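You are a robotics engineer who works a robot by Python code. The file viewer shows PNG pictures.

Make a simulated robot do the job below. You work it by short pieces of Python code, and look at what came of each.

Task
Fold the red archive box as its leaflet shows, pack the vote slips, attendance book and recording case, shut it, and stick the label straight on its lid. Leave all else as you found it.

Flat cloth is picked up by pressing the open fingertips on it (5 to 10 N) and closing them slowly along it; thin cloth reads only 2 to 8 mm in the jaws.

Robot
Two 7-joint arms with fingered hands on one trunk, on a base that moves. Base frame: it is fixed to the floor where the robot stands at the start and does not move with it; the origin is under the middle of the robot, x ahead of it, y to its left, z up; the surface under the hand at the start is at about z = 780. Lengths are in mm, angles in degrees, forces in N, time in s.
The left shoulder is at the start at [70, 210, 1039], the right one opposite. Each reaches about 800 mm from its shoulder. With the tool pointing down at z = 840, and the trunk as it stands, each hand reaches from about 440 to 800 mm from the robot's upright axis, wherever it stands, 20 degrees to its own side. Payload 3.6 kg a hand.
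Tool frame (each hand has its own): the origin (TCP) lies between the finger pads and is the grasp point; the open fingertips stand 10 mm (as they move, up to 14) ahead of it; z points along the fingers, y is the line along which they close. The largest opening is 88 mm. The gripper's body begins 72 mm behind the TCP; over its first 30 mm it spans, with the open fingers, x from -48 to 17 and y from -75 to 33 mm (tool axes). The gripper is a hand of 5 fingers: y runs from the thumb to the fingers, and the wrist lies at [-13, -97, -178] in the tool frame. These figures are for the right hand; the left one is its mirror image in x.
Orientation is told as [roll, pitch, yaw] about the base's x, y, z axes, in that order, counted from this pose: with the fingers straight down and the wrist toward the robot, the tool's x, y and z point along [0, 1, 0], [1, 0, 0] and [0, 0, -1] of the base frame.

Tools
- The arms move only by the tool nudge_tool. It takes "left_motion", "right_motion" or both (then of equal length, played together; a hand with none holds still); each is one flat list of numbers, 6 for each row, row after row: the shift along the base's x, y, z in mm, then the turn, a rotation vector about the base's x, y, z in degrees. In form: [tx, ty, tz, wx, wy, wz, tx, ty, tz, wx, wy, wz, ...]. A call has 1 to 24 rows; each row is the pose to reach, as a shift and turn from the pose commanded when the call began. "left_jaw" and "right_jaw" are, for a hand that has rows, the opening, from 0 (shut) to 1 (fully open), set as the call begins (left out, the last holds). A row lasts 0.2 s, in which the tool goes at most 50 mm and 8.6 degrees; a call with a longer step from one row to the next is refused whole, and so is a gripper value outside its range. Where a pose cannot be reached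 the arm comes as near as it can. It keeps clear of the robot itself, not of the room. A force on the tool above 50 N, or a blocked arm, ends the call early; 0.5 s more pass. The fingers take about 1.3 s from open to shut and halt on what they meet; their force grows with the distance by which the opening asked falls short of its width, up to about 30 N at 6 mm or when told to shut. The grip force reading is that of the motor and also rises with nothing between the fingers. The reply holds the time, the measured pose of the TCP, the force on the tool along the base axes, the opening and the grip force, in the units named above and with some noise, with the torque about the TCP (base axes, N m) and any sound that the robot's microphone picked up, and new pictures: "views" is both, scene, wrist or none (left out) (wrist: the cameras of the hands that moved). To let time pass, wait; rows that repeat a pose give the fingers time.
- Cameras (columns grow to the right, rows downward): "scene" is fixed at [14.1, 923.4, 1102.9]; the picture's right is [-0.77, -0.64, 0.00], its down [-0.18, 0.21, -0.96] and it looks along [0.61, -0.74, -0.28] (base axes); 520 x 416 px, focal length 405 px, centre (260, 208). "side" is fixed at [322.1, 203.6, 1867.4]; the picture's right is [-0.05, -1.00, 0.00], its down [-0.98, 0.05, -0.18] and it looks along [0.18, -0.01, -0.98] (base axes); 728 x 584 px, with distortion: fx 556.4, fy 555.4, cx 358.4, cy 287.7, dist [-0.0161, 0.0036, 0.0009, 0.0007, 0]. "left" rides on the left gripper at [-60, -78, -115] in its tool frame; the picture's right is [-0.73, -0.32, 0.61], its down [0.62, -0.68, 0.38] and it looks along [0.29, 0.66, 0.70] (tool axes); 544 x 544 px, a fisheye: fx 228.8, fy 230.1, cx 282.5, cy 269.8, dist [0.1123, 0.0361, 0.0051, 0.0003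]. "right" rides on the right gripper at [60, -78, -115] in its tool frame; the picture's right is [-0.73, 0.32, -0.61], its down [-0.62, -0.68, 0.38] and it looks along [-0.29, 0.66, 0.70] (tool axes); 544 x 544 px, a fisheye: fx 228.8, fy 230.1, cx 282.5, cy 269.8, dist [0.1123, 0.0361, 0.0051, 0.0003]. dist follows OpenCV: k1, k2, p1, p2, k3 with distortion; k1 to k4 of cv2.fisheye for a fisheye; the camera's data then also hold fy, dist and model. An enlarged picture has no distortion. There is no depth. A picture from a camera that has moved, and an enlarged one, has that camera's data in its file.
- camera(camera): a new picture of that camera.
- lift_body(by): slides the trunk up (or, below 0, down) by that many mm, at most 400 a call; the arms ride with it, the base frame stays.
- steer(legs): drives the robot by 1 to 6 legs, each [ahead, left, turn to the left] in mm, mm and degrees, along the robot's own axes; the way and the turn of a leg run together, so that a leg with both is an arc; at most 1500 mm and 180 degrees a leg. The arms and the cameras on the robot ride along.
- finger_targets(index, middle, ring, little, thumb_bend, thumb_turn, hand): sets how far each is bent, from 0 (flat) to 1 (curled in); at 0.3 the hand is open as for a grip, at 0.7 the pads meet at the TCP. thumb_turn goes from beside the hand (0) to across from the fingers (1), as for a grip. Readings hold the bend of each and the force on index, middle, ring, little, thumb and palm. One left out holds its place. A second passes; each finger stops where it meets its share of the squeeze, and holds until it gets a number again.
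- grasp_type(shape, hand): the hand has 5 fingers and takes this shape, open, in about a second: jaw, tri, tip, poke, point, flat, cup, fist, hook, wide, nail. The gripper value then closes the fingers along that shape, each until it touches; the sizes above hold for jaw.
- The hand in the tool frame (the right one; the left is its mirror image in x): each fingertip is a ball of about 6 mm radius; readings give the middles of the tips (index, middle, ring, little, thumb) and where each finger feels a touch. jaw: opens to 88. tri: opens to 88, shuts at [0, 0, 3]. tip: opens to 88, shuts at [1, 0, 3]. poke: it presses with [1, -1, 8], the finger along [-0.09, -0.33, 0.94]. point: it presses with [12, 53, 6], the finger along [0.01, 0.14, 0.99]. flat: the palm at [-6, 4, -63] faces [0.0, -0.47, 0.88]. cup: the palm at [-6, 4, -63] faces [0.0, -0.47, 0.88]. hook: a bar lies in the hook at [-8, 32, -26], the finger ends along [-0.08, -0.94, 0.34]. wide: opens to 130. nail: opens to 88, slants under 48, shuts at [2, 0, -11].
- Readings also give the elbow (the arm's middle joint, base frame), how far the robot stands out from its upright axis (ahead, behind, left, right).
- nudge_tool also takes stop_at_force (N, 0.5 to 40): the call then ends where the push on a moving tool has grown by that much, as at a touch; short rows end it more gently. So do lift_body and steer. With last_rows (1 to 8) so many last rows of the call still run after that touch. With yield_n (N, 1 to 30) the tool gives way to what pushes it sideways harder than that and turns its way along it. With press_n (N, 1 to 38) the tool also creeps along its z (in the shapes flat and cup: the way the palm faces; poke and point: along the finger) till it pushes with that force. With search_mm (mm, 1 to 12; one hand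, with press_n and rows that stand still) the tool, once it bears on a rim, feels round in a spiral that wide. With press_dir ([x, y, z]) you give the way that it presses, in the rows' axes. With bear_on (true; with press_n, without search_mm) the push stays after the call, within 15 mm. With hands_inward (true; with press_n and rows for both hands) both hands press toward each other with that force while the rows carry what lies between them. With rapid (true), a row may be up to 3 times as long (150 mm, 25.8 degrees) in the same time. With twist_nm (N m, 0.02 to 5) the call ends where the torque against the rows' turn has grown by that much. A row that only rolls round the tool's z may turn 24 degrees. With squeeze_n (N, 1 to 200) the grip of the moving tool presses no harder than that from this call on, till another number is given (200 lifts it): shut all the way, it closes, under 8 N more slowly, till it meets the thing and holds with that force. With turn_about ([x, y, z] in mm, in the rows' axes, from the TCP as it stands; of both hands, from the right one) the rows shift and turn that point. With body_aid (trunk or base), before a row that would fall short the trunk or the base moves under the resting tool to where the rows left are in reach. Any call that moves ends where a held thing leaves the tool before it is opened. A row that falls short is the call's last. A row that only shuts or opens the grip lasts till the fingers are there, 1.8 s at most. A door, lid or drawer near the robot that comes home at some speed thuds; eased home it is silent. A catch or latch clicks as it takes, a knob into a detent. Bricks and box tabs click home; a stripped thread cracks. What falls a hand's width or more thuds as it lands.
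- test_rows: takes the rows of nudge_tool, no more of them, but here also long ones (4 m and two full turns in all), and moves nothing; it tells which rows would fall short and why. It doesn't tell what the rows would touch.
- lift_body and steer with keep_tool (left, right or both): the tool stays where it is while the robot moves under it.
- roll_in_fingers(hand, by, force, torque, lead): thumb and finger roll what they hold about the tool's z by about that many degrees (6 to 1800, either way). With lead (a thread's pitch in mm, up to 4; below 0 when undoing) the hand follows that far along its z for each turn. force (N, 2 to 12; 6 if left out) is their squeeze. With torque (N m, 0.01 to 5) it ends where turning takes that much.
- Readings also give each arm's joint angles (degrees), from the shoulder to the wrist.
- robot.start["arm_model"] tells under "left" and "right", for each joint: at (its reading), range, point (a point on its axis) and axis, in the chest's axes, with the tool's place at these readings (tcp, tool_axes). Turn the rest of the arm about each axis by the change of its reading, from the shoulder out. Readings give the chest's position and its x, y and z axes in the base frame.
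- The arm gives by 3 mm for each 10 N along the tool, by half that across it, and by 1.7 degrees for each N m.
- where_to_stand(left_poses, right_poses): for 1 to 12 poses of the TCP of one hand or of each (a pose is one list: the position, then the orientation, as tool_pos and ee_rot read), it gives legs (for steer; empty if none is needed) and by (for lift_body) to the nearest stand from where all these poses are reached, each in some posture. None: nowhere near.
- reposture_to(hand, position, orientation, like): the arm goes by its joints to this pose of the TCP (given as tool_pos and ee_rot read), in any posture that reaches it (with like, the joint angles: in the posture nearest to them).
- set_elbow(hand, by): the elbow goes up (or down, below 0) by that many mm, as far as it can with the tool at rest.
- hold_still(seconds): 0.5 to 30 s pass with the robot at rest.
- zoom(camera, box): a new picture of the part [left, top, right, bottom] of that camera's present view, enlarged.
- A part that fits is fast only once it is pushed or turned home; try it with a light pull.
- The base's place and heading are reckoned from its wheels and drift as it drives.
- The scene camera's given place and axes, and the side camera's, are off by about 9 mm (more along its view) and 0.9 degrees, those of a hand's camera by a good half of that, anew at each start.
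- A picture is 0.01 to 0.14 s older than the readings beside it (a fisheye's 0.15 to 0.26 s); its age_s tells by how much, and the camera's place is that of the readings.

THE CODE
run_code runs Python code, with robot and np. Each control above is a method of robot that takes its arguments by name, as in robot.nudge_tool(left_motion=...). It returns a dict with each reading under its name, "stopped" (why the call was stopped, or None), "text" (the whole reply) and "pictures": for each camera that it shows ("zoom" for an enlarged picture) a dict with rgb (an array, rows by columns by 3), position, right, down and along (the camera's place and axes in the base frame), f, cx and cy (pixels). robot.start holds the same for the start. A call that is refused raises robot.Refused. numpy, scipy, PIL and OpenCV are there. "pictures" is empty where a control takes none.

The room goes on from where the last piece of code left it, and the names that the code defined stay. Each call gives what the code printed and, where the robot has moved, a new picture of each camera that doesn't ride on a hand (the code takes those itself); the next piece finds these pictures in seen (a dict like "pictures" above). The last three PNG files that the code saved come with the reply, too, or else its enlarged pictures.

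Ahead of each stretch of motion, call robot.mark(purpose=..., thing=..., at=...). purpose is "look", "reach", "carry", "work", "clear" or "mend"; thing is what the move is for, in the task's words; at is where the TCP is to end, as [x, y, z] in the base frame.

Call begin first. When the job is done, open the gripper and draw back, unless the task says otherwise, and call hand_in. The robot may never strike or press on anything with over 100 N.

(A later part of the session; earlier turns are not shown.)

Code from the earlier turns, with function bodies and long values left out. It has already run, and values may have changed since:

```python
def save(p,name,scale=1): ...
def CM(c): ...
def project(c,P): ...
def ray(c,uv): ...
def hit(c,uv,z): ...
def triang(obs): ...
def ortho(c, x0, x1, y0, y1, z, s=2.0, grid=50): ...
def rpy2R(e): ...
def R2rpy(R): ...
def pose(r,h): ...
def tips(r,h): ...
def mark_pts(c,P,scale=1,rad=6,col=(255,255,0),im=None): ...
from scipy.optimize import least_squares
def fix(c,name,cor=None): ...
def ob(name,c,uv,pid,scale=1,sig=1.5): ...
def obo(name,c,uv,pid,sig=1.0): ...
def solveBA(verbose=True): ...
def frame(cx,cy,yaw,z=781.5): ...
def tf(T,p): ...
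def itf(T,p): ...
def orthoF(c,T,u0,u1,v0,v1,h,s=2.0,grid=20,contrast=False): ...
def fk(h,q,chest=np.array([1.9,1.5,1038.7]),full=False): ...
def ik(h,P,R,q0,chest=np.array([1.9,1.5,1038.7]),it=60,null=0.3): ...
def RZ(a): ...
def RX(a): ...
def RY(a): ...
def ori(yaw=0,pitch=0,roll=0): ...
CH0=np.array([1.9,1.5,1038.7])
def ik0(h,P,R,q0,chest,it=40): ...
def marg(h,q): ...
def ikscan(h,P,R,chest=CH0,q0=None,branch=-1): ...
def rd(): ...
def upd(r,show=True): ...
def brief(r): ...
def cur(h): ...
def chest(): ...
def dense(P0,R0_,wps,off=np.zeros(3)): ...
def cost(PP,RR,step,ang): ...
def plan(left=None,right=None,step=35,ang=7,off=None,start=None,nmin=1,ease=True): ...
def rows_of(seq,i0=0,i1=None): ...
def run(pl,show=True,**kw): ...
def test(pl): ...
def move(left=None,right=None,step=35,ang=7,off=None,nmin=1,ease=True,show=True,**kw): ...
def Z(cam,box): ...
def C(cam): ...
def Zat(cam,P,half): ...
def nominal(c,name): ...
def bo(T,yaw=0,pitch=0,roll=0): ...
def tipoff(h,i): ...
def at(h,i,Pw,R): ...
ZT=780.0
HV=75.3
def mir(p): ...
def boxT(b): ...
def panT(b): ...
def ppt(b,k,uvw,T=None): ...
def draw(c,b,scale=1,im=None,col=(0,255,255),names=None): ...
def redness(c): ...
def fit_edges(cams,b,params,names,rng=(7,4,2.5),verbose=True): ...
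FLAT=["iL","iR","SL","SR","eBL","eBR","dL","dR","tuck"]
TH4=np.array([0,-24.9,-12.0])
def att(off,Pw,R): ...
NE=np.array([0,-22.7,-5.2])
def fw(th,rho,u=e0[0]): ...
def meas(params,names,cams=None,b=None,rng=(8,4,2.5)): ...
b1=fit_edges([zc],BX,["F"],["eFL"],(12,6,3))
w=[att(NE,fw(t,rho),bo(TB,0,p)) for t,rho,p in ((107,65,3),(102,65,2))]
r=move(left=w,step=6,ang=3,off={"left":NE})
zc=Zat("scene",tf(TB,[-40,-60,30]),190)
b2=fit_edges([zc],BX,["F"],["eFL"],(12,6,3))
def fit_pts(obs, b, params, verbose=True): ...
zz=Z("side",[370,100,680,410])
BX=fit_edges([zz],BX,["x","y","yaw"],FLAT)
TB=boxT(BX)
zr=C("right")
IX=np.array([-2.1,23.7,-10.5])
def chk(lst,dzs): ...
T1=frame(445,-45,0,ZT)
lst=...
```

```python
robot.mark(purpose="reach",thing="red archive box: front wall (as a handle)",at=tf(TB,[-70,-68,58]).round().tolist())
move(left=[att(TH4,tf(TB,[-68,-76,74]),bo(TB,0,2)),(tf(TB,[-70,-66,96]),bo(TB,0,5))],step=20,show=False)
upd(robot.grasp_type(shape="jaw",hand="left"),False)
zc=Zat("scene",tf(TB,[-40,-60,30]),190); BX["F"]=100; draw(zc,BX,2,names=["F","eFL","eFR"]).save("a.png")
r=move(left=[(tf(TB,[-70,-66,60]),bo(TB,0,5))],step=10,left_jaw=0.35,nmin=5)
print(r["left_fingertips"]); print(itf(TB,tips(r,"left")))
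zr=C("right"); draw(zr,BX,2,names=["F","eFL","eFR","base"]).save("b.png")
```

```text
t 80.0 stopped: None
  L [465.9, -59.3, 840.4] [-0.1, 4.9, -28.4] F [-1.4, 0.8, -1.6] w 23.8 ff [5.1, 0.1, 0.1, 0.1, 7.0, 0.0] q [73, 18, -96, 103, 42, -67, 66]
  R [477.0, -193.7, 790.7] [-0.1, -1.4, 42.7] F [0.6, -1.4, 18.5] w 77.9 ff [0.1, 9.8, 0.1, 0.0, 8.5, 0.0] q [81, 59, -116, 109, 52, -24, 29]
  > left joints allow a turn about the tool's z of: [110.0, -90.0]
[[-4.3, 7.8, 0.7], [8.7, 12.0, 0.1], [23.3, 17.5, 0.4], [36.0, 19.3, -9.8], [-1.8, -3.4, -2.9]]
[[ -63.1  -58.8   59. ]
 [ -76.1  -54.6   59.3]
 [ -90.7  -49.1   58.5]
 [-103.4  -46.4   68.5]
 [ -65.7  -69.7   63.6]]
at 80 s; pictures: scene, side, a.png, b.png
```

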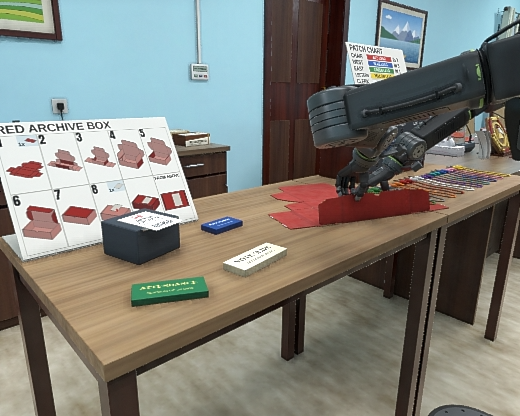

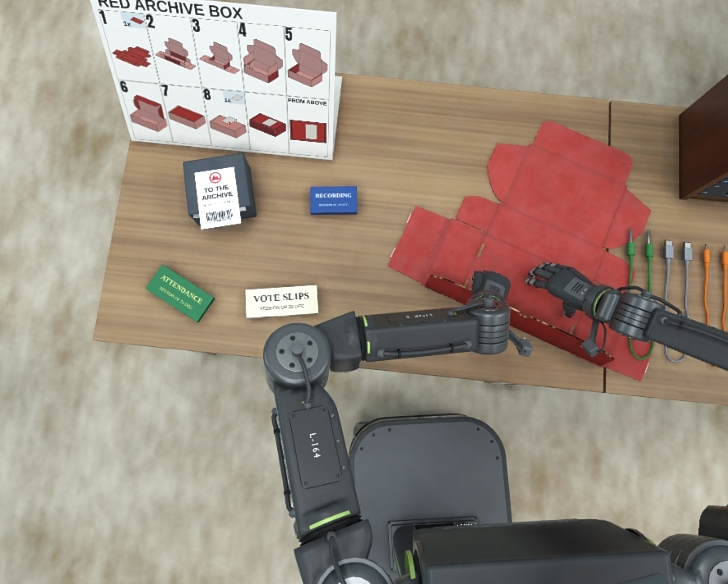

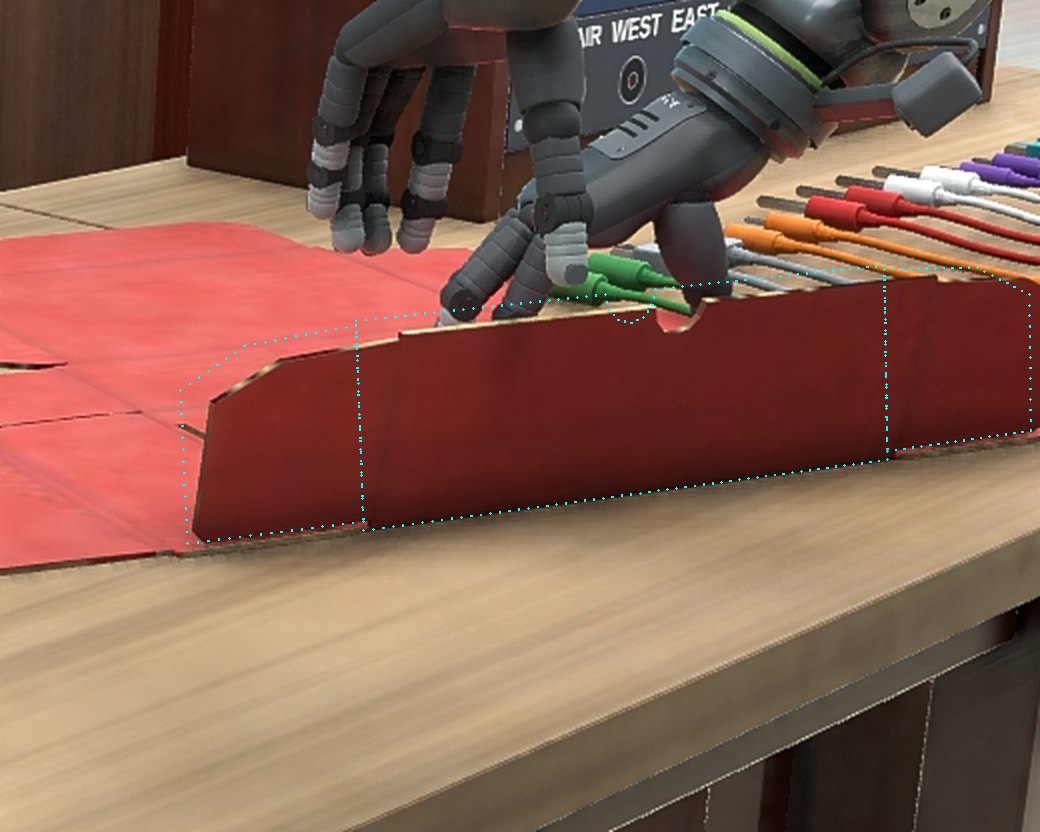

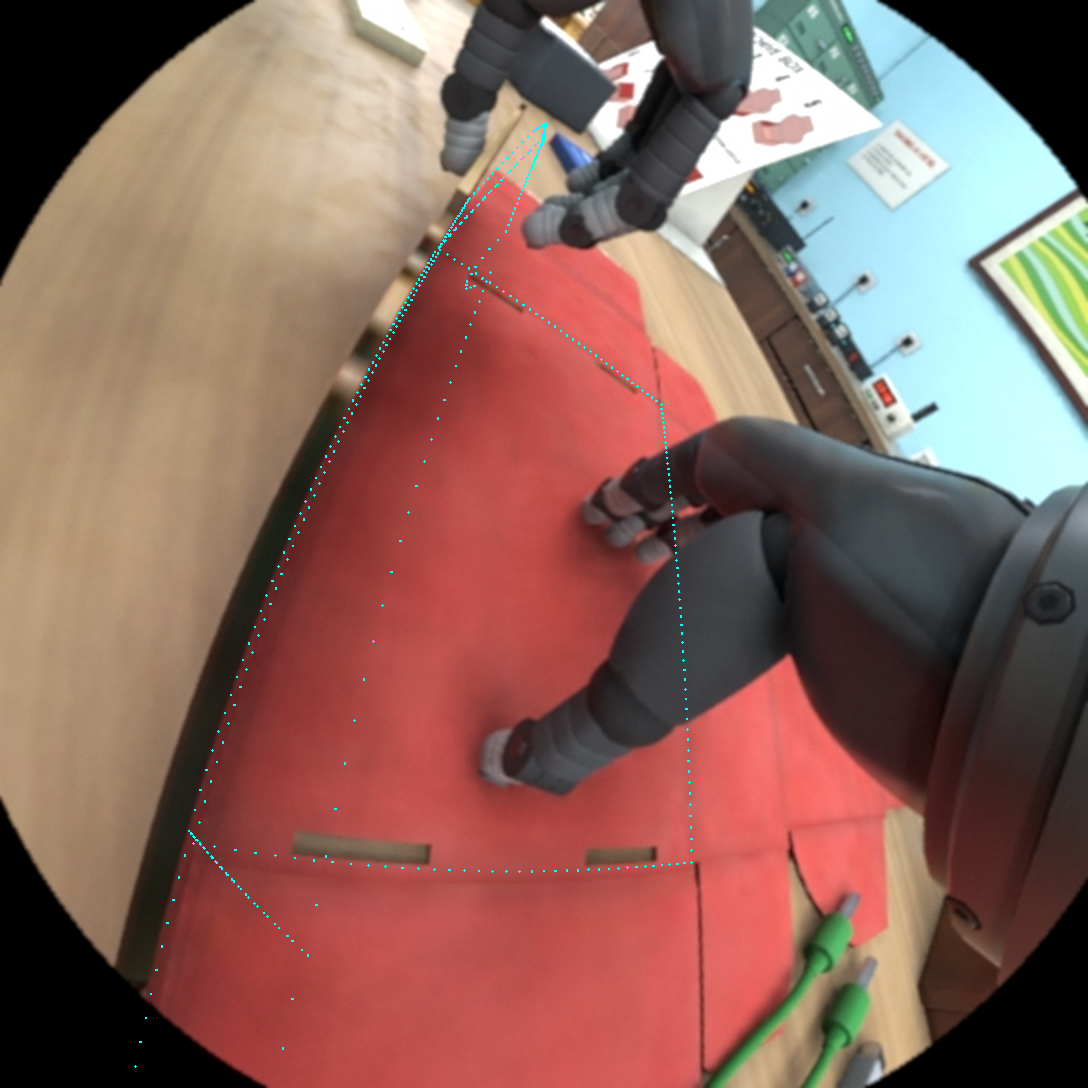

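```python
b_=fit_pts([(zc,2,"F",(-115.5,-148,0),(401,337)),(zc,2,"F",(115.5,-148,0),(937,279))],BX,["F"])
r=upd(robot.hold_still(seconds=0.5)); print(r["left_fingertips"],r["left_bend"],r.get("left_touch")); print(itf(TB,tips(r,"left")))
zc=Zat("scene",tf(TB,[-40,-60,30]),190); BX["F"]=90; draw(zc,BX,2,names=["F","eFL","eFR"]).save("a.png")
z2=Z("left",[180,200,420,440]); mark_pts(z2,tips(r,"left"),2).save("b.png")
z3=Z("right",[180,20,380,220]); mark_pts(z3,tips(r,"left"),2).save("c.png")
```

```text
{'F': 79.7} res [-0.6  1.2 -0.9  1.2]
t 82.7 stopped: None
  L [468.1, -58.9, 840.1] [-0.1, 4.9, -28.4] F [-0.6, 0.5, -0.6] w 29.2 ff [0.1, 0.0, 0.0, 0.0, 0.2, 0.1] q [73, 18, -96, 103, 42, -67, 66]
  R [477.1, -193.8, 790.8] [-0.1, -1.6, 42.5] F [1.0, -1.1, 18.2] w 77.9 ff [0.0, 10.3, 0.0, 0.0, 8.2, 0.0] q [81, 59, -116, 109, 52, -23, 30]
[[-4.6, 21.6, 3.5], [9.4, 20.9, 3.0], [22.6, 21.3, 0.1], [36.3, 23.2, -10.4], [-0.8, -22.1, 3.1]] [0.56, 0.56, 0.56, 0.56, 0.57, 1.0] [None, None, None, None, [0.4, -15.9, 1.4]]
[[ -64.2  -43.6   54.8]
 [ -78.2  -44.2   55.3]
 [ -91.4  -43.6   58.1]
 [-105.1  -40.7   68.4]
 [ -68.1  -87.1   58.9]]
at 84 s; pictures: scene, side, a.png, b.png, c.png
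```

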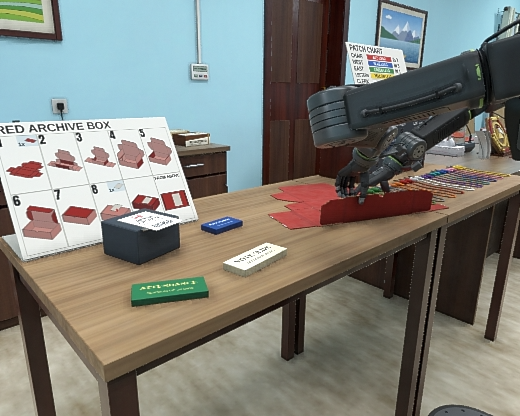

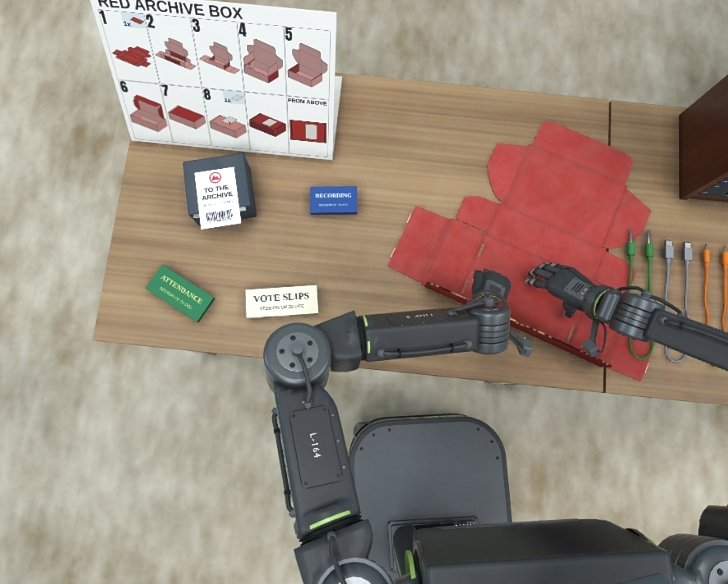

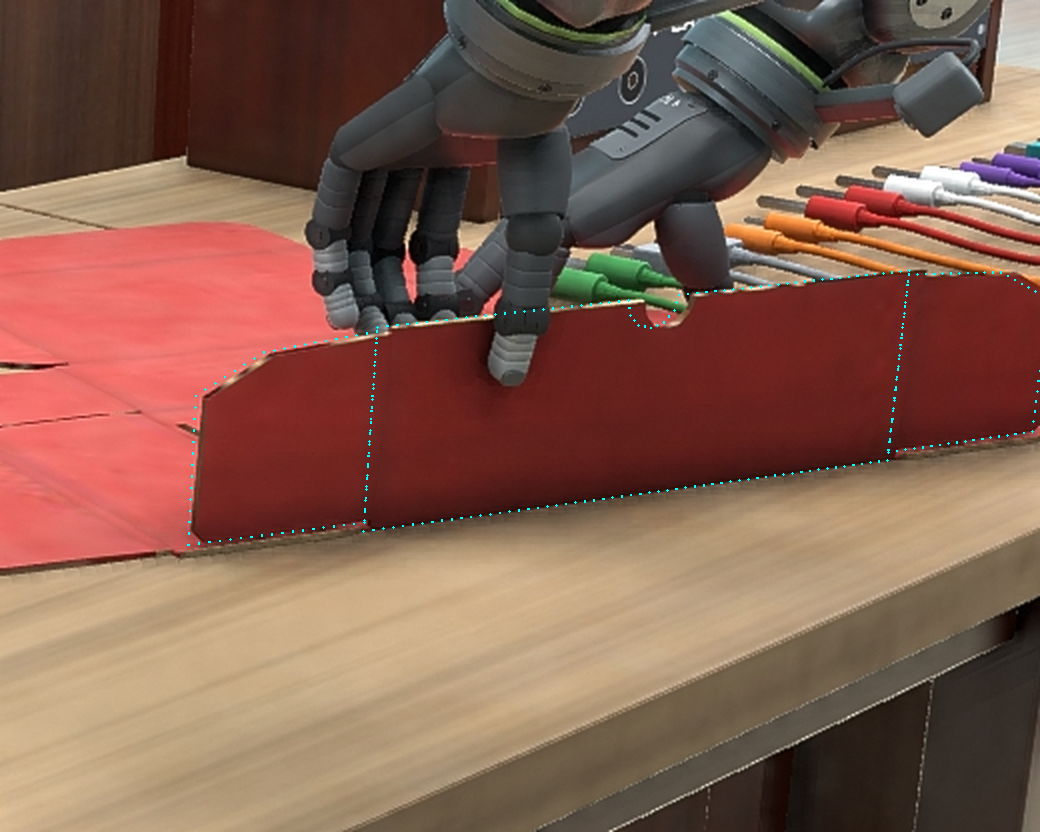

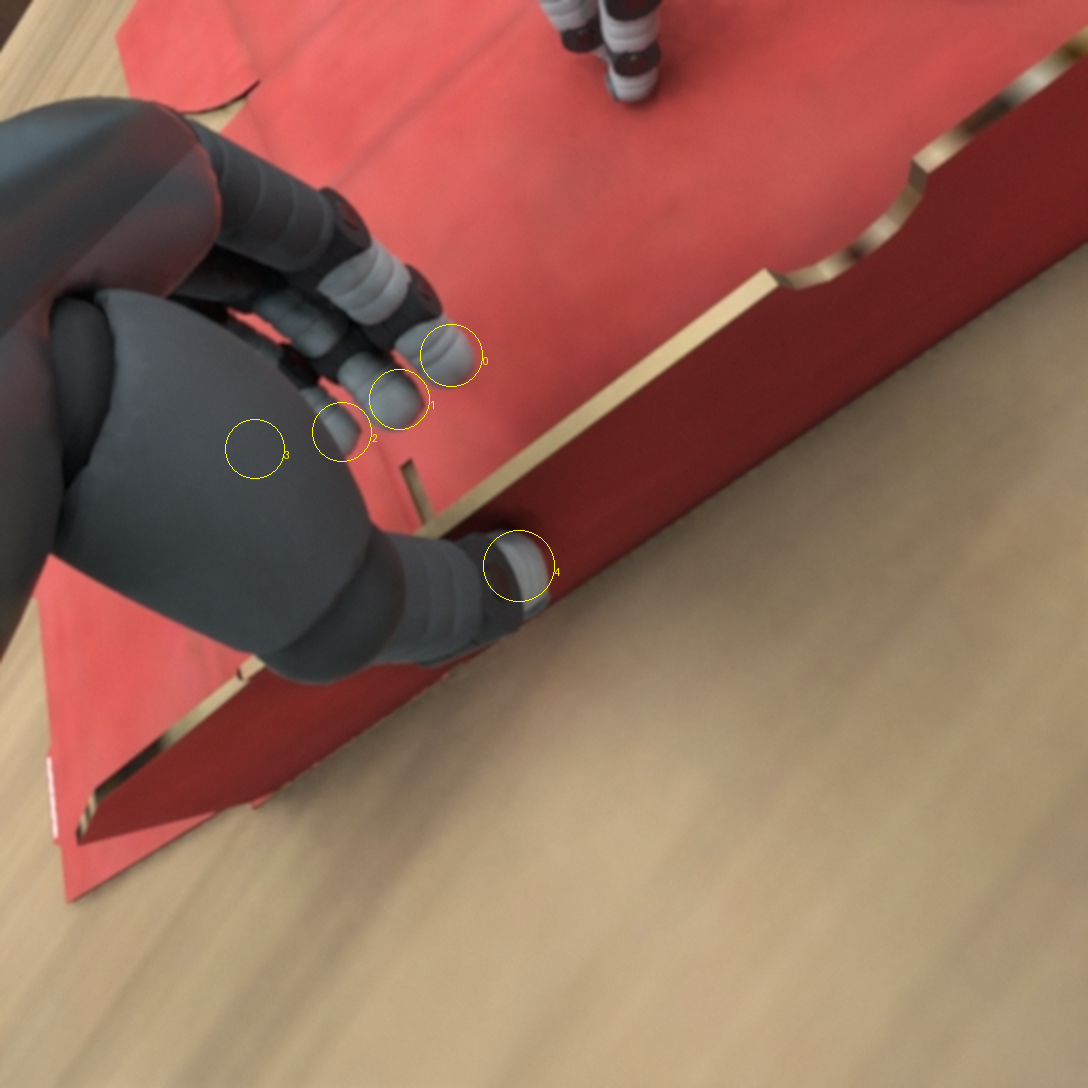

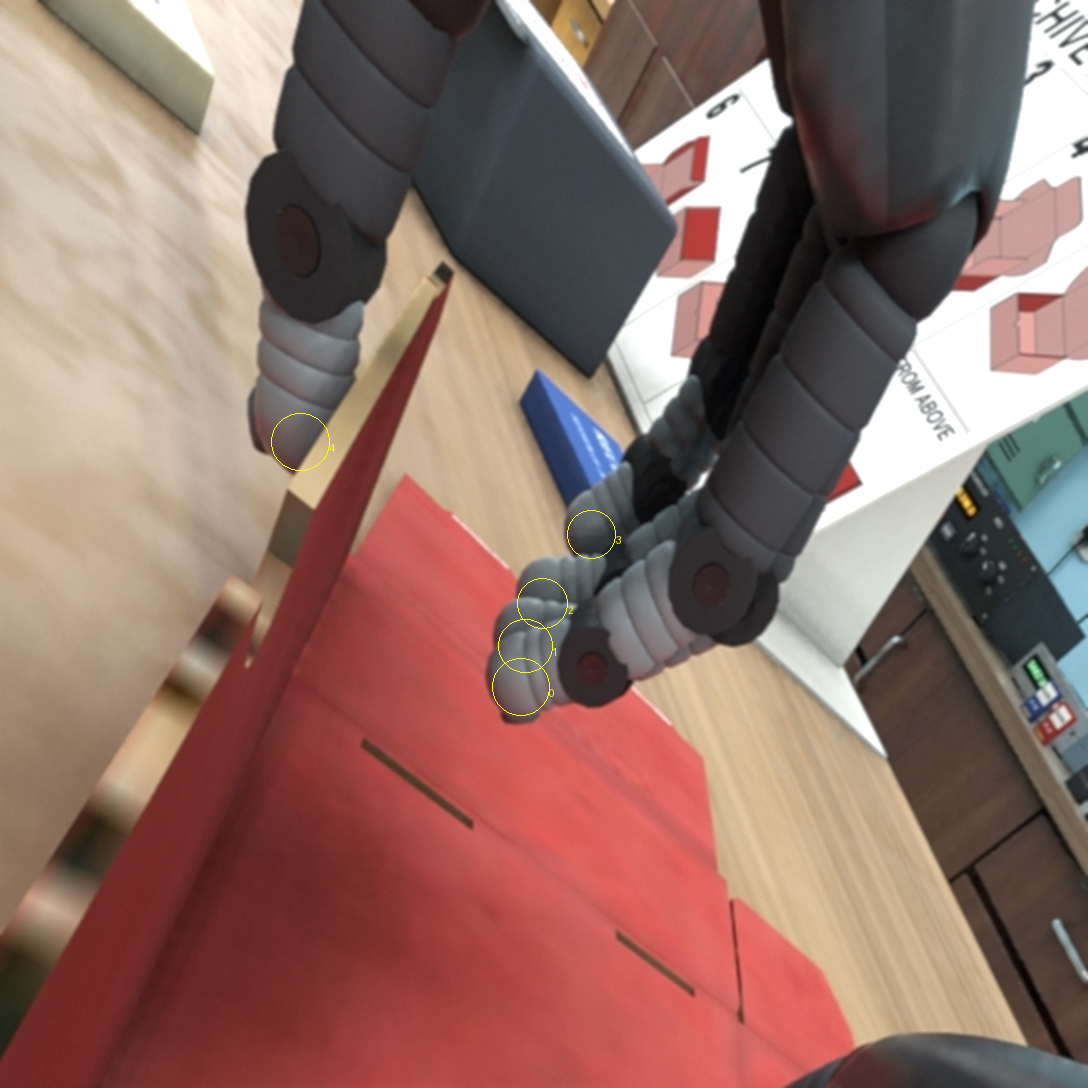

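```python
THJ=np.array([-0.5,-22.0,3.1])
def fwb(th,rho,n,u): # point at radius rho on the front wall, n behind its mid-plane
    a=np.radians(th); return tf(TB,[u,-HV-rho*np.cos(a)-n*np.sin(a),1.5+rho*np.sin(a)-n*np.cos(a)])
w=[att(THJ,fwb(t,58,7.3,-68),bo(TB,0,p)) for t,p in ((97,7),(108,11),(119,15),(129,18))]
robot.mark(purpose="work",thing="red archive box: front wall",at=w[-1][0].round().tolist())
r=move(left=w,step=10,ang=4,off={"left":THJ}); print(r["left_fingertips"][4],r.get("left_touch"))
zc=Zat("scene",tf(TB,[-40,-60,30]),190); BX["F"]=128; draw(zc,BX,2,names=["F","eFL","eFR"]).save("a.png")
r=upd(robot.hold_still(seconds=0.5))
w=[att(THJ,fwb(t,58,7.3,-68),bo(TB,0,p)) for t,p in ((115,13),(100,8))]+[(tf(TB,[-68,-75,57]),bo(TB,0,3))]
r=move(left=w,step=14,ang=5,off={"left":THJ})
zc2=Zat("scene",tf(TB,[-40,-60,30]),190); BX["F"]=90; draw(zc2,BX,2,names=["F","eFL","eFR"]).save("b.png")
```

```text
t 86.3 stopped: None
  L [503.0, -77.3, 828.9] [0.0, 18.1, -28.4] F [-3.2, 1.4, 0.3] w 31.3 ff [0.0, 0.0, 0.1, 0.1, 3.8, 0.1] q [76, 7, -95, 79, 63, -68, 49]
  R [476.8, -193.8, 790.8] [-0.1, -1.6, 42.5] F [0.9, -0.8, 17.5] w 77.9 ff [0.0, 10.2, 0.1, 0.1, 7.2, 0.0] q [81, 59, -116, 109, 52, -24, 29]
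  > left joints allow a turn about the tool's z of: [80.0, -60.0]
[0.0, -25.3, 2.7] [None, None, None, None, [0.4, -20.1, 4.1]]
t 87.7 stopped: None
  L [503.0, -77.4, 828.6] [0.0, 18.0, -28.4] F [-4.5, 1.6, 1.1] w 30.2 ff [0.0, 0.0, 0.0, 0.1, 3.7, 0.0] q [75, 7, -95, 79, 62, -68, 49]
  R [476.9, -193.9, 790.8] [-0.1, -1.6, 42.5] F [0.4, -1.6, 17.9] w 77.9 ff [0.0, 10.3, 0.1, 0.0, 7.4, 0.0] q [81, 59, -116, 109, 52, -24, 29]
t 89.3 stopped: None
  L [460.5, -56.7, 836.5] [0.2, 3.0, -28.0] F [-0.1, -0.2, -0.1] w 29.7 ff [0.0, 0.0, 0.0, 0.0, 0.1, 0.0] q [73, 19, -98, 106, 39, -68, 70]
  R [477.1, -193.9, 790.8] [-0.1, -1.6, 42.5] F [0.8, -1.6, 18.7] w 77.9 ff [0.0, 9.7, 0.0, 0.0, 8.3, 0.0] q [81, 59, -116, 109, 52, -24, 29]
  > left joints allow a turn about the tool's z of: [120.0, -90.0]
at 89 s; pictures: scene, side, a.png, b.png
```

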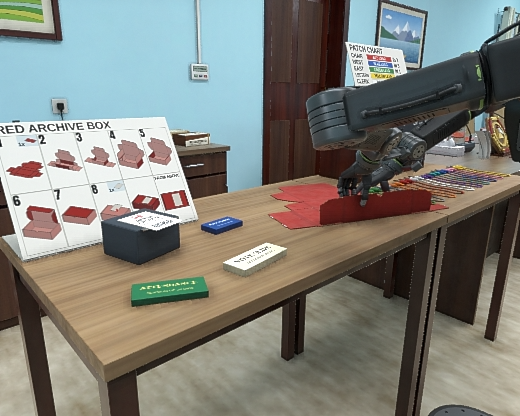

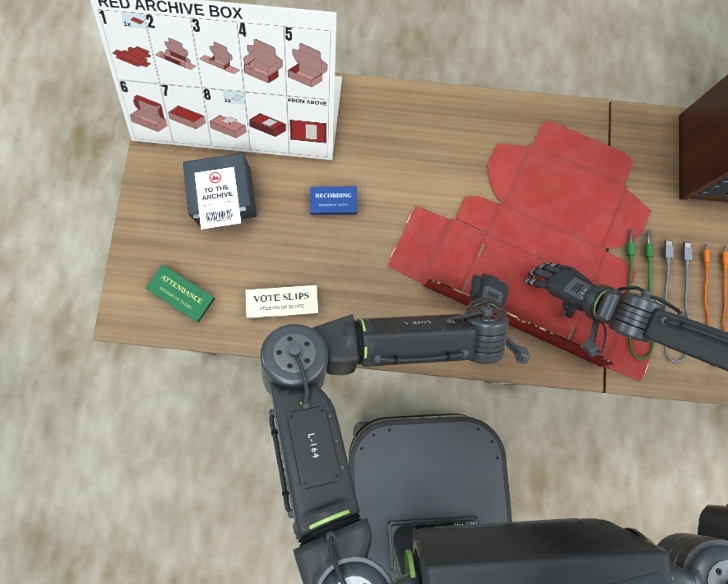

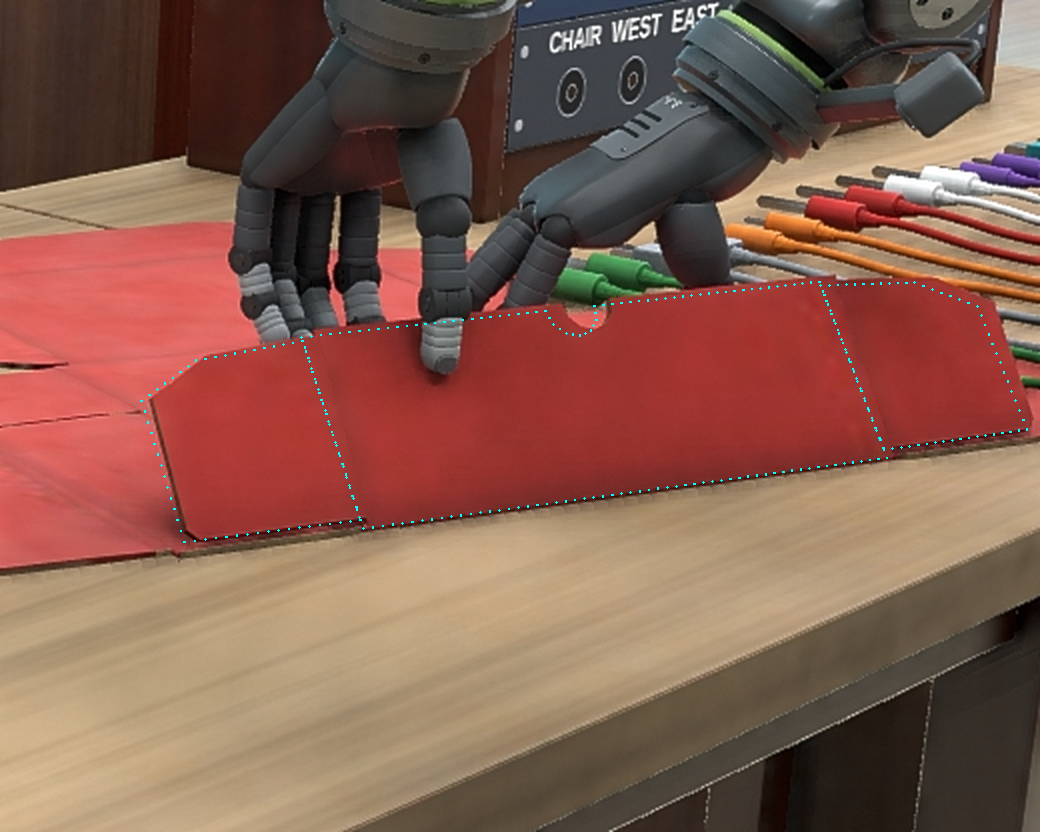

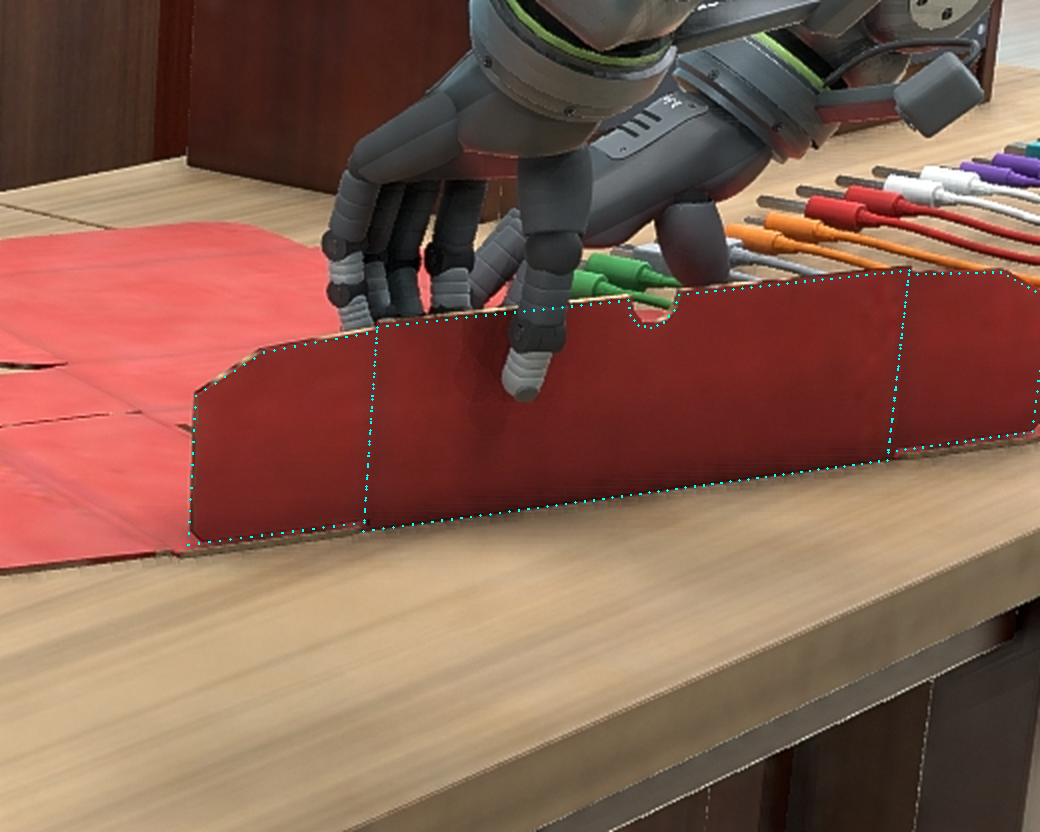

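```python
BX["F"]=90
robot.mark(purpose="reach",thing="red archive box: front wall (as a handle)",at=cur("left")[0].round().tolist())
r=upd(robot.nudge_tool(left_motion=[0]*6,left_jaw=0.0,squeeze_n=22)); print(r["left_fingertips"])
def px(c,uv,s): return (np.array(uv,float)+0.5)/s-0.5
for nm,uv,h in (("left strand",(1117,905),5),("left strand",(1114,700),5),("bottom",(1155,969),5),("right strand",(1205,910),5),("plug1",(1120,555),7),("plug2",(1188,562),7),("grey",(1255,935),2)):
    print(nm,hit(zz,px(zz,uv,2),ZT+h))
CAB0=Z("side",[590,215,728,385])
TB=boxT(BX); TP1=frame(445,-45,0,ZT)
P,R=cur("left"); pl_=itf(TB,P); Rl=TB[:3,:3].T@R
DR=[(492.5,-150.2,-28.3),(489,-110,-26),(478,-72,-19),(460,-52,-9),(447,-45,0)]
for x,y,a in DR:
    b=dict(BX,x=x,y=y,yaw=a); print(a,"Rwing",ppt(b,"iR",[[268,69,0],[268,-69,0]])[:,:2].ravel(),"ear",ppt(b,"eBR",[185,130,0])[:2],"dust",ppt(b,"dR",[170,211,0])[:2],"Lwing",ppt(b,"iL",[[-270,69,0],[-270,-69,0]])[:,:2].ravel(),"Ldust",ppt(b,"dL",[-170,240,0])[:2])
wps=[(tf(frame(x,y,a,ZT),pl_),frame(x,y,a,ZT)[:3,:3]@Rl) for x,y,a in DR[1:]]
test(plan(left=wps,step=12,ang=3))
```

```text
t 91.6 stopped: None
  L [460.1, -55.6, 836.8] [0.4, 3.1, -28.2] F [-1.2, 0.6, -0.7] w 0.1 ff [10.8, 3.2, 3.6, 2.8, 20.9, 0.0] q [73, 19, -98, 106, 39, -68, 70]
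  R [477.0, -193.9, 790.7] [-0.1, -1.7, 42.5] F [0.8, -0.6, 16.4] w 77.9 ff [0.1, 10.6, 0.0, 0.0, 6.6, 0.0] q [81, 59, -116, 109, 52, -24, 30]
  > left joints allow a turn about the tool's z of: [120.0, -90.0]
[[-3.5, 2.3, 3.1], [9.0, 2.9, 1.1], [23.1, 2.6, 1.3], [37.7, 1.1, -9.8], [0.3, -9.1, 1.5]]
left strand [ 380.3 -345.6  785. ]
left strand [ 489.1 -359.3  785. ]
bottom [ 346.  -360.8  785. ]
right strand [ 375.2 -391.5  785. ]
plug1 [ 567.8 -372.7  787. ]
plug2 [ 562.  -408.9  787. ]
grey [ 361.  -417.5  782. ]
-28.3 Rwing [ 426.2 -418.9  304.7 -353.5] ear [ 519.3 -374.7] dust [ 597.7 -399.9] Lwing [681.3  54.8 559.8 120.2] Ldust [ 784.4 -114.3]
-26 Rwing [ 433.5 -381.1  309.5 -320.6] ear [ 524.7 -333.3] dust [ 604.1 -355.3] Lwing [669.4 102.4 545.3 162.9] Ldust [779.2 -62.4]
-19 Rwing [ 456.  -347.9  325.5 -302.9] ear [ 540.7 -289.2] dust [ 622.2 -301.4] Lwing [631.1 160.8 500.7 205.8] Ldust [760.3  10.6]
-9 Rwing [ 486.2 -327.5  349.9 -305.9] ear [ 559.5 -255.1] dust [ 641.8 -252.9] Lwing [570.4 203.9 434.1 225.5] Ldust [723.6  78.4]
0 Rwing [ 516. -313.  378. -313.] ear [ 577. -230.] dust [ 658. -215.] Lwing [516. 225. 378. 225.] Ldust [687. 125.]
every row is in reach
left fingertips at the last pose, as now bent (base frame): [[375.0, 19.0, 833.0], [376.0, 32.0, 834.0], [376.0, 46.0, 835.0], [376.0, 60.0, 846.0], [365.0, 23.0, 835.0]]
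at 92 s; pictures: scene, side, 118_zoom.png
```

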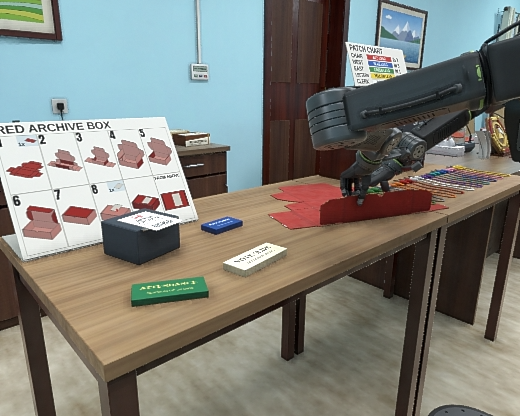

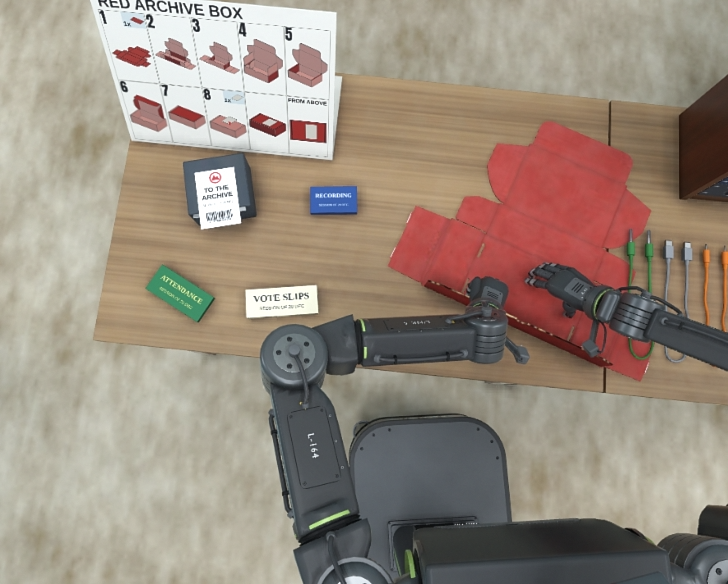

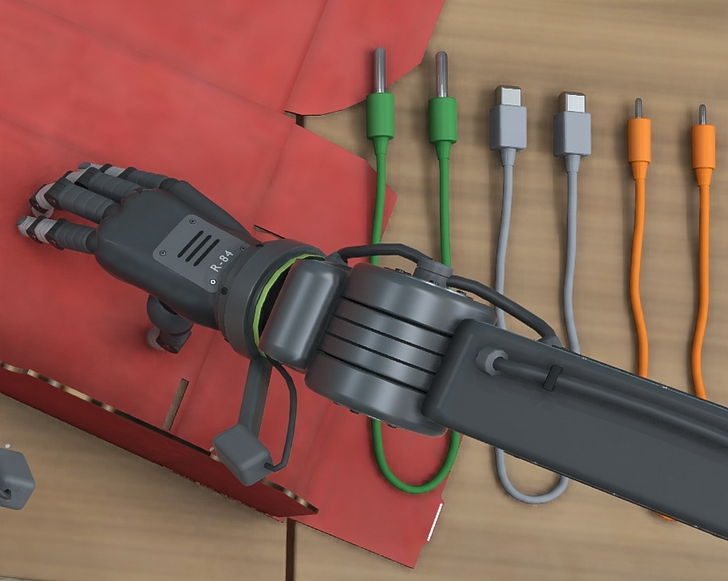

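```python
THO=np.array([-0.2,-49.6,1.5]); Rf=ori(43,-12)
P,R=cur("right")
wf=[(P+[0,-3,14],R),att(THO,[412,-305,803],Rf),att(THO,[402,-336,798],Rf),att(THO,[402,-336,790.3],Rf)]
robot.mark(purpose="reach",thing="green lead lying on the blank (keep it in place)",at=wf[-1][0].round().tolist())
pl=plan(right=wf,step=20,ang=5); test(pl)
r=run(pl,right_jaw=1.0); print(tips(r,"right")[4],r.get("right_touch"))
z=Z("scene",[385,170,460,230]); mark_pts(z,tips(r,"right"),2).save("a.png")
z2=Z("right",[170,330,330,490]); mark_pts(z2,tips(r,"right"),2).save("b.png")
```

```text
every row is in reach
right fingertips at the last pose, as now bent (base frame): [[468.0, -268.0, 802.0], [478.0, -277.0, 801.0], [487.0, -288.0, 804.0], [493.0, -301.0, 819.0], [401.0, -336.0, 785.0]]
t 94.4 stopped: None
  L [459.8, -55.3, 837.1] [0.1, 3.0, -28.1] F [-1.3, -2.1, 0.3] w 0.1 ff [11.6, 3.1, 3.2, 2.0, 20.2, 0.0] q [73, 19, -98, 105, 38, -67, 70]
  R [437.1, -307.2, 798.6] [0.2, -10.6, 42.9] F [1.3, 5.4, 19.5] w 83.2 ff [0.0, 0.1, 0.0, 0.1, 19.3, 0.0] q [76, 80, -115, 108, 119, -10, -51]
  > right joints allow a turn about the tool's z of: [0.0, -170.0]
[ 401.8 -336.3  788.4] [None, None, None, None, [2.5, -53.2, 7.5]]
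at 94 s; pictures: scene, side, a.png, b.png
```

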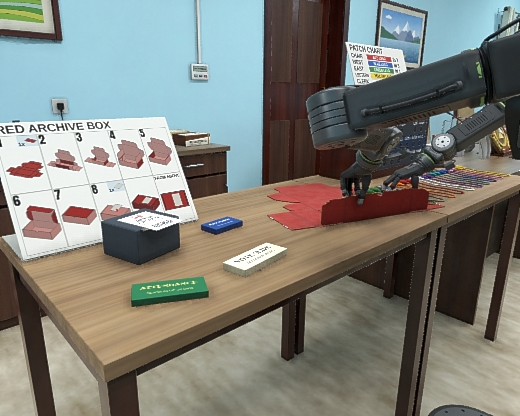

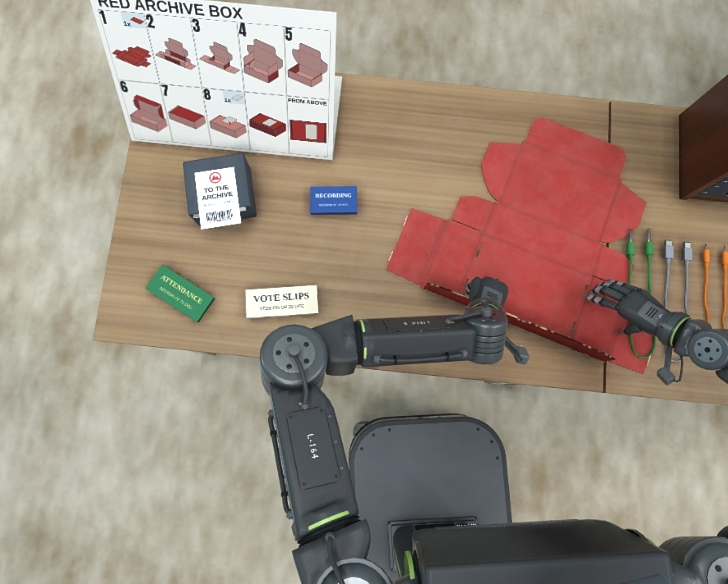

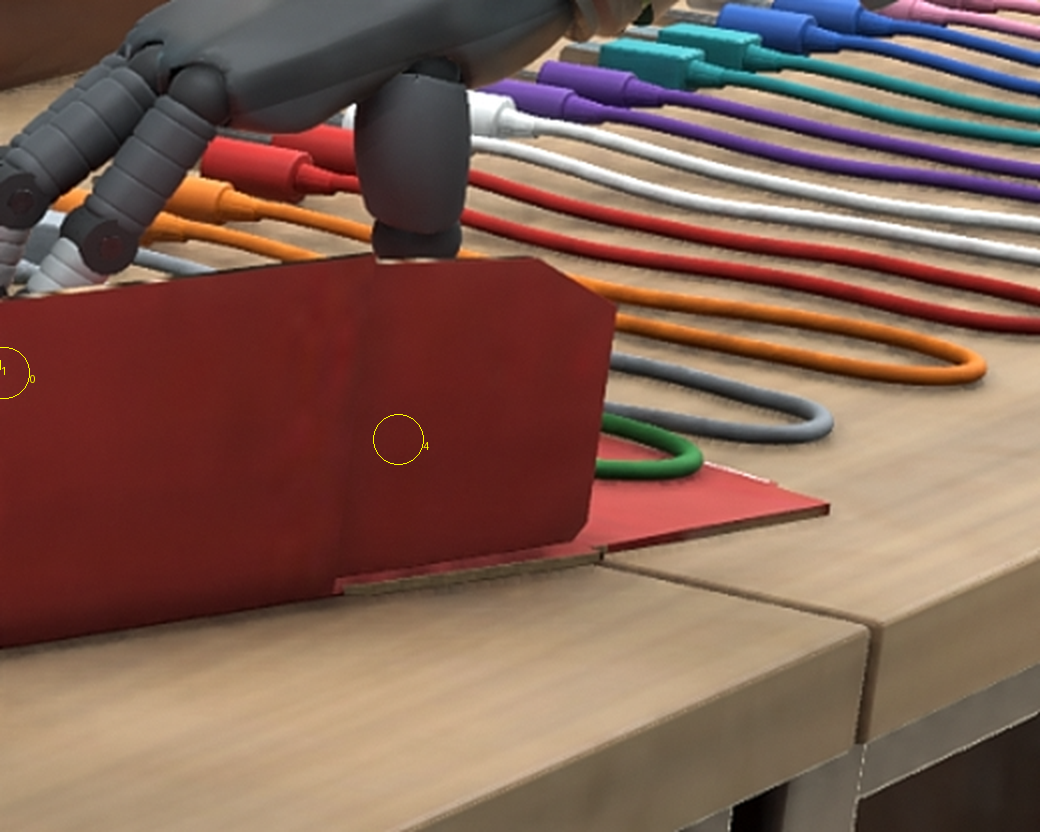

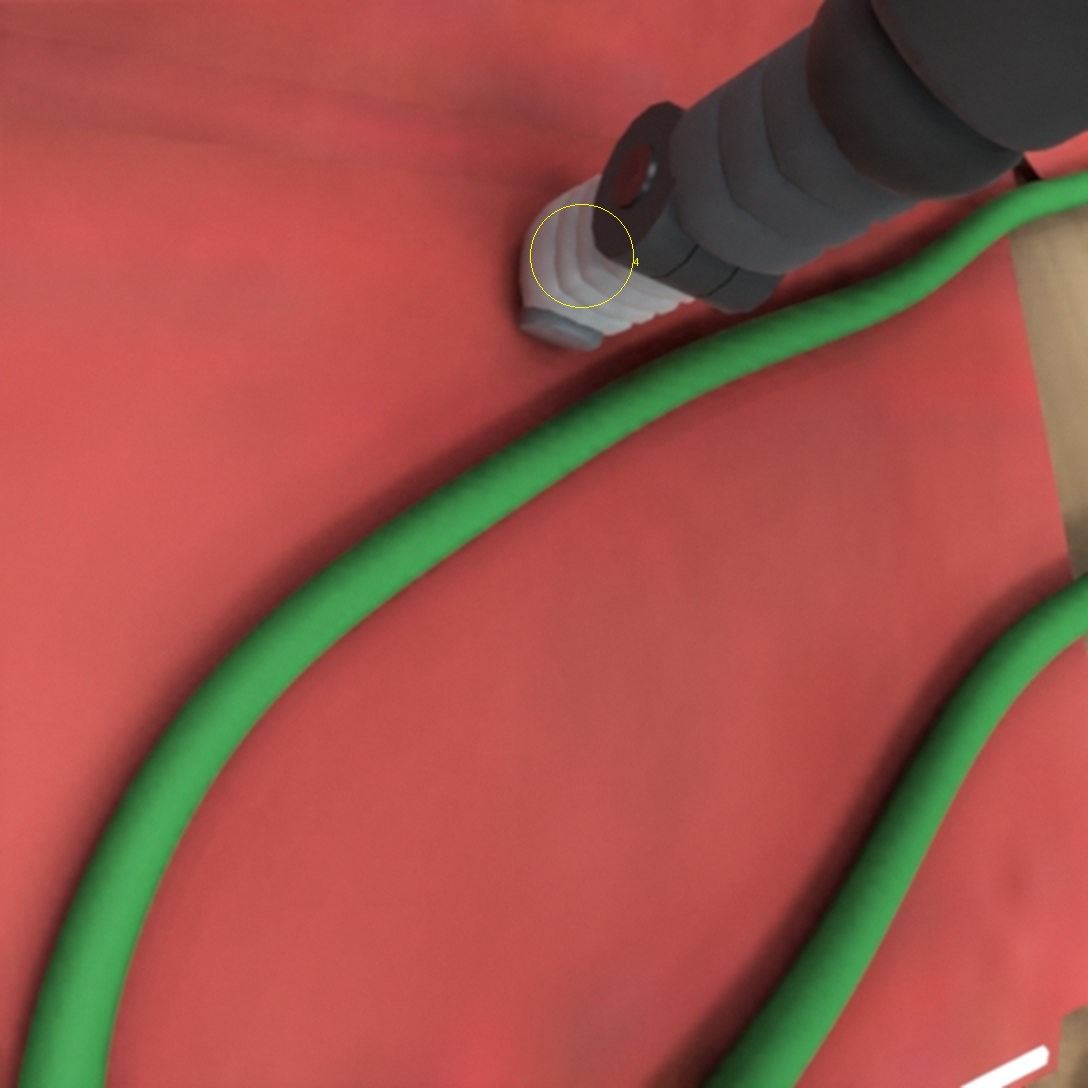

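```python
def cmd_est(h):
    P,R=cur(h); F=np.array(rd()[h+"_ft_force"],float); z=R[:,2]; Fz=(F@z)*z
    return (P-0.3*Fz-0.15*(F-Fz),R) if np.linalg.norm(F)>2.5 else (P,R)
def movef(left=None,right=None,step=35,ang=7,off=None,nmin=1,ease=True,show=True,**kw):
    return run(plan(left,right,step,ang,off,{h:cmd_est(h) for h in ("left","right")},nmin,ease),show,**kw)
r=upd(robot.nudge_tool(right_motion=[0,0,4,0,0,0,0,0,7.6,0,0,0])); print(tips(r,"right")[4],r.get("right_touch"))
assert r["right_finger forces"][4]<0.8
zz=Z("side",[330,70,700,400]); BX=fit_edges([zz],dict(BX,yaw=-26,x=496,y=-148),["x","y","yaw"],FLAT,(12,6,3)); TB=boxT(BX)
P,R=cur("left"); pl_=itf(TB,P); Rl=TB[:3,:3].T@R; print(pl_,R2rpy(R))
wps=[(tf(frame(x,y,a,ZT),pl_),frame(x,y,a,ZT)[:3,:3]@Rl) for x,y,a in [(491,-110,-24),(479,-72,-18),(461,-52,-9),(447,-45,0)]]
robot.mark(purpose="carry",thing="red archive box (blank)",at=wps[-1][0].round().tolist())
r=move(left=wps,step=12,ang=3)
zz=Z("side",[300,70,700,400]); BX=fit_edges([zz],dict(BX,yaw=0,x=447,y=-45),["x","y","yaw"],FLAT,(25,12,6,3)); TB=boxT(BX); draw(zz,BX,2).save("a.png")
```

```text
t 95.7 stopped: None
  L [461.0, -55.9, 836.3] [0.2, 3.0, -28.1] F [-0.3, -0.7, 0.2] w 0.1 ff [12.3, 2.4, 2.7, 2.1, 19.8, 0.0] q [73, 19, -98, 106, 38, -67, 70]
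  R [435.0, -305.4, 801.3] [0.3, -11.2, 42.8] F [-0.3, 0.5, -0.5] w 87.7 ff [0.0, 0.1, 0.0, 0.0, 0.1, 0.1] q [76, 81, -115, 109, 118, -9, -50]
  > right joints allow a turn about the tool's z of: [0.0, -170.0]
[ 398.9 -340.6  790.3] None
fit n=295 med=0.93 {'x': 498.1, 'y': -149.1, 'yaw': -25.4}
[-68.4 -73.5  56.3] [  0.2   3.  -28.1]
t 99.7 stopped: None
  L [372.6, 23.5, 836.3] [0.2, 3.2, -2.7] F [-0.5, 0.5, 0.1] w 0.1 ff [12.7, 2.8, 2.9, 0.8, 19.5, 0.0] q [90, 20, -122, 129, 36, -81, 121]
  R [435.0, -305.1, 801.5] [0.3, -11.3, 43.0] F [0.1, -0.4, 0.7] w 87.7 ff [0.0, 0.0, 0.0, 0.0, 0.0, 0.0] q [77, 80, -117, 109, 121, -9, -54]
  > left joints allow a turn about the tool's z of: [80.0, -80.0]
fit n=272 med=0.83 {'x': 450.5, 'y': -44.4, 'yaw': 0.3}
at 100 s; pictures: scene, side, a.png
```

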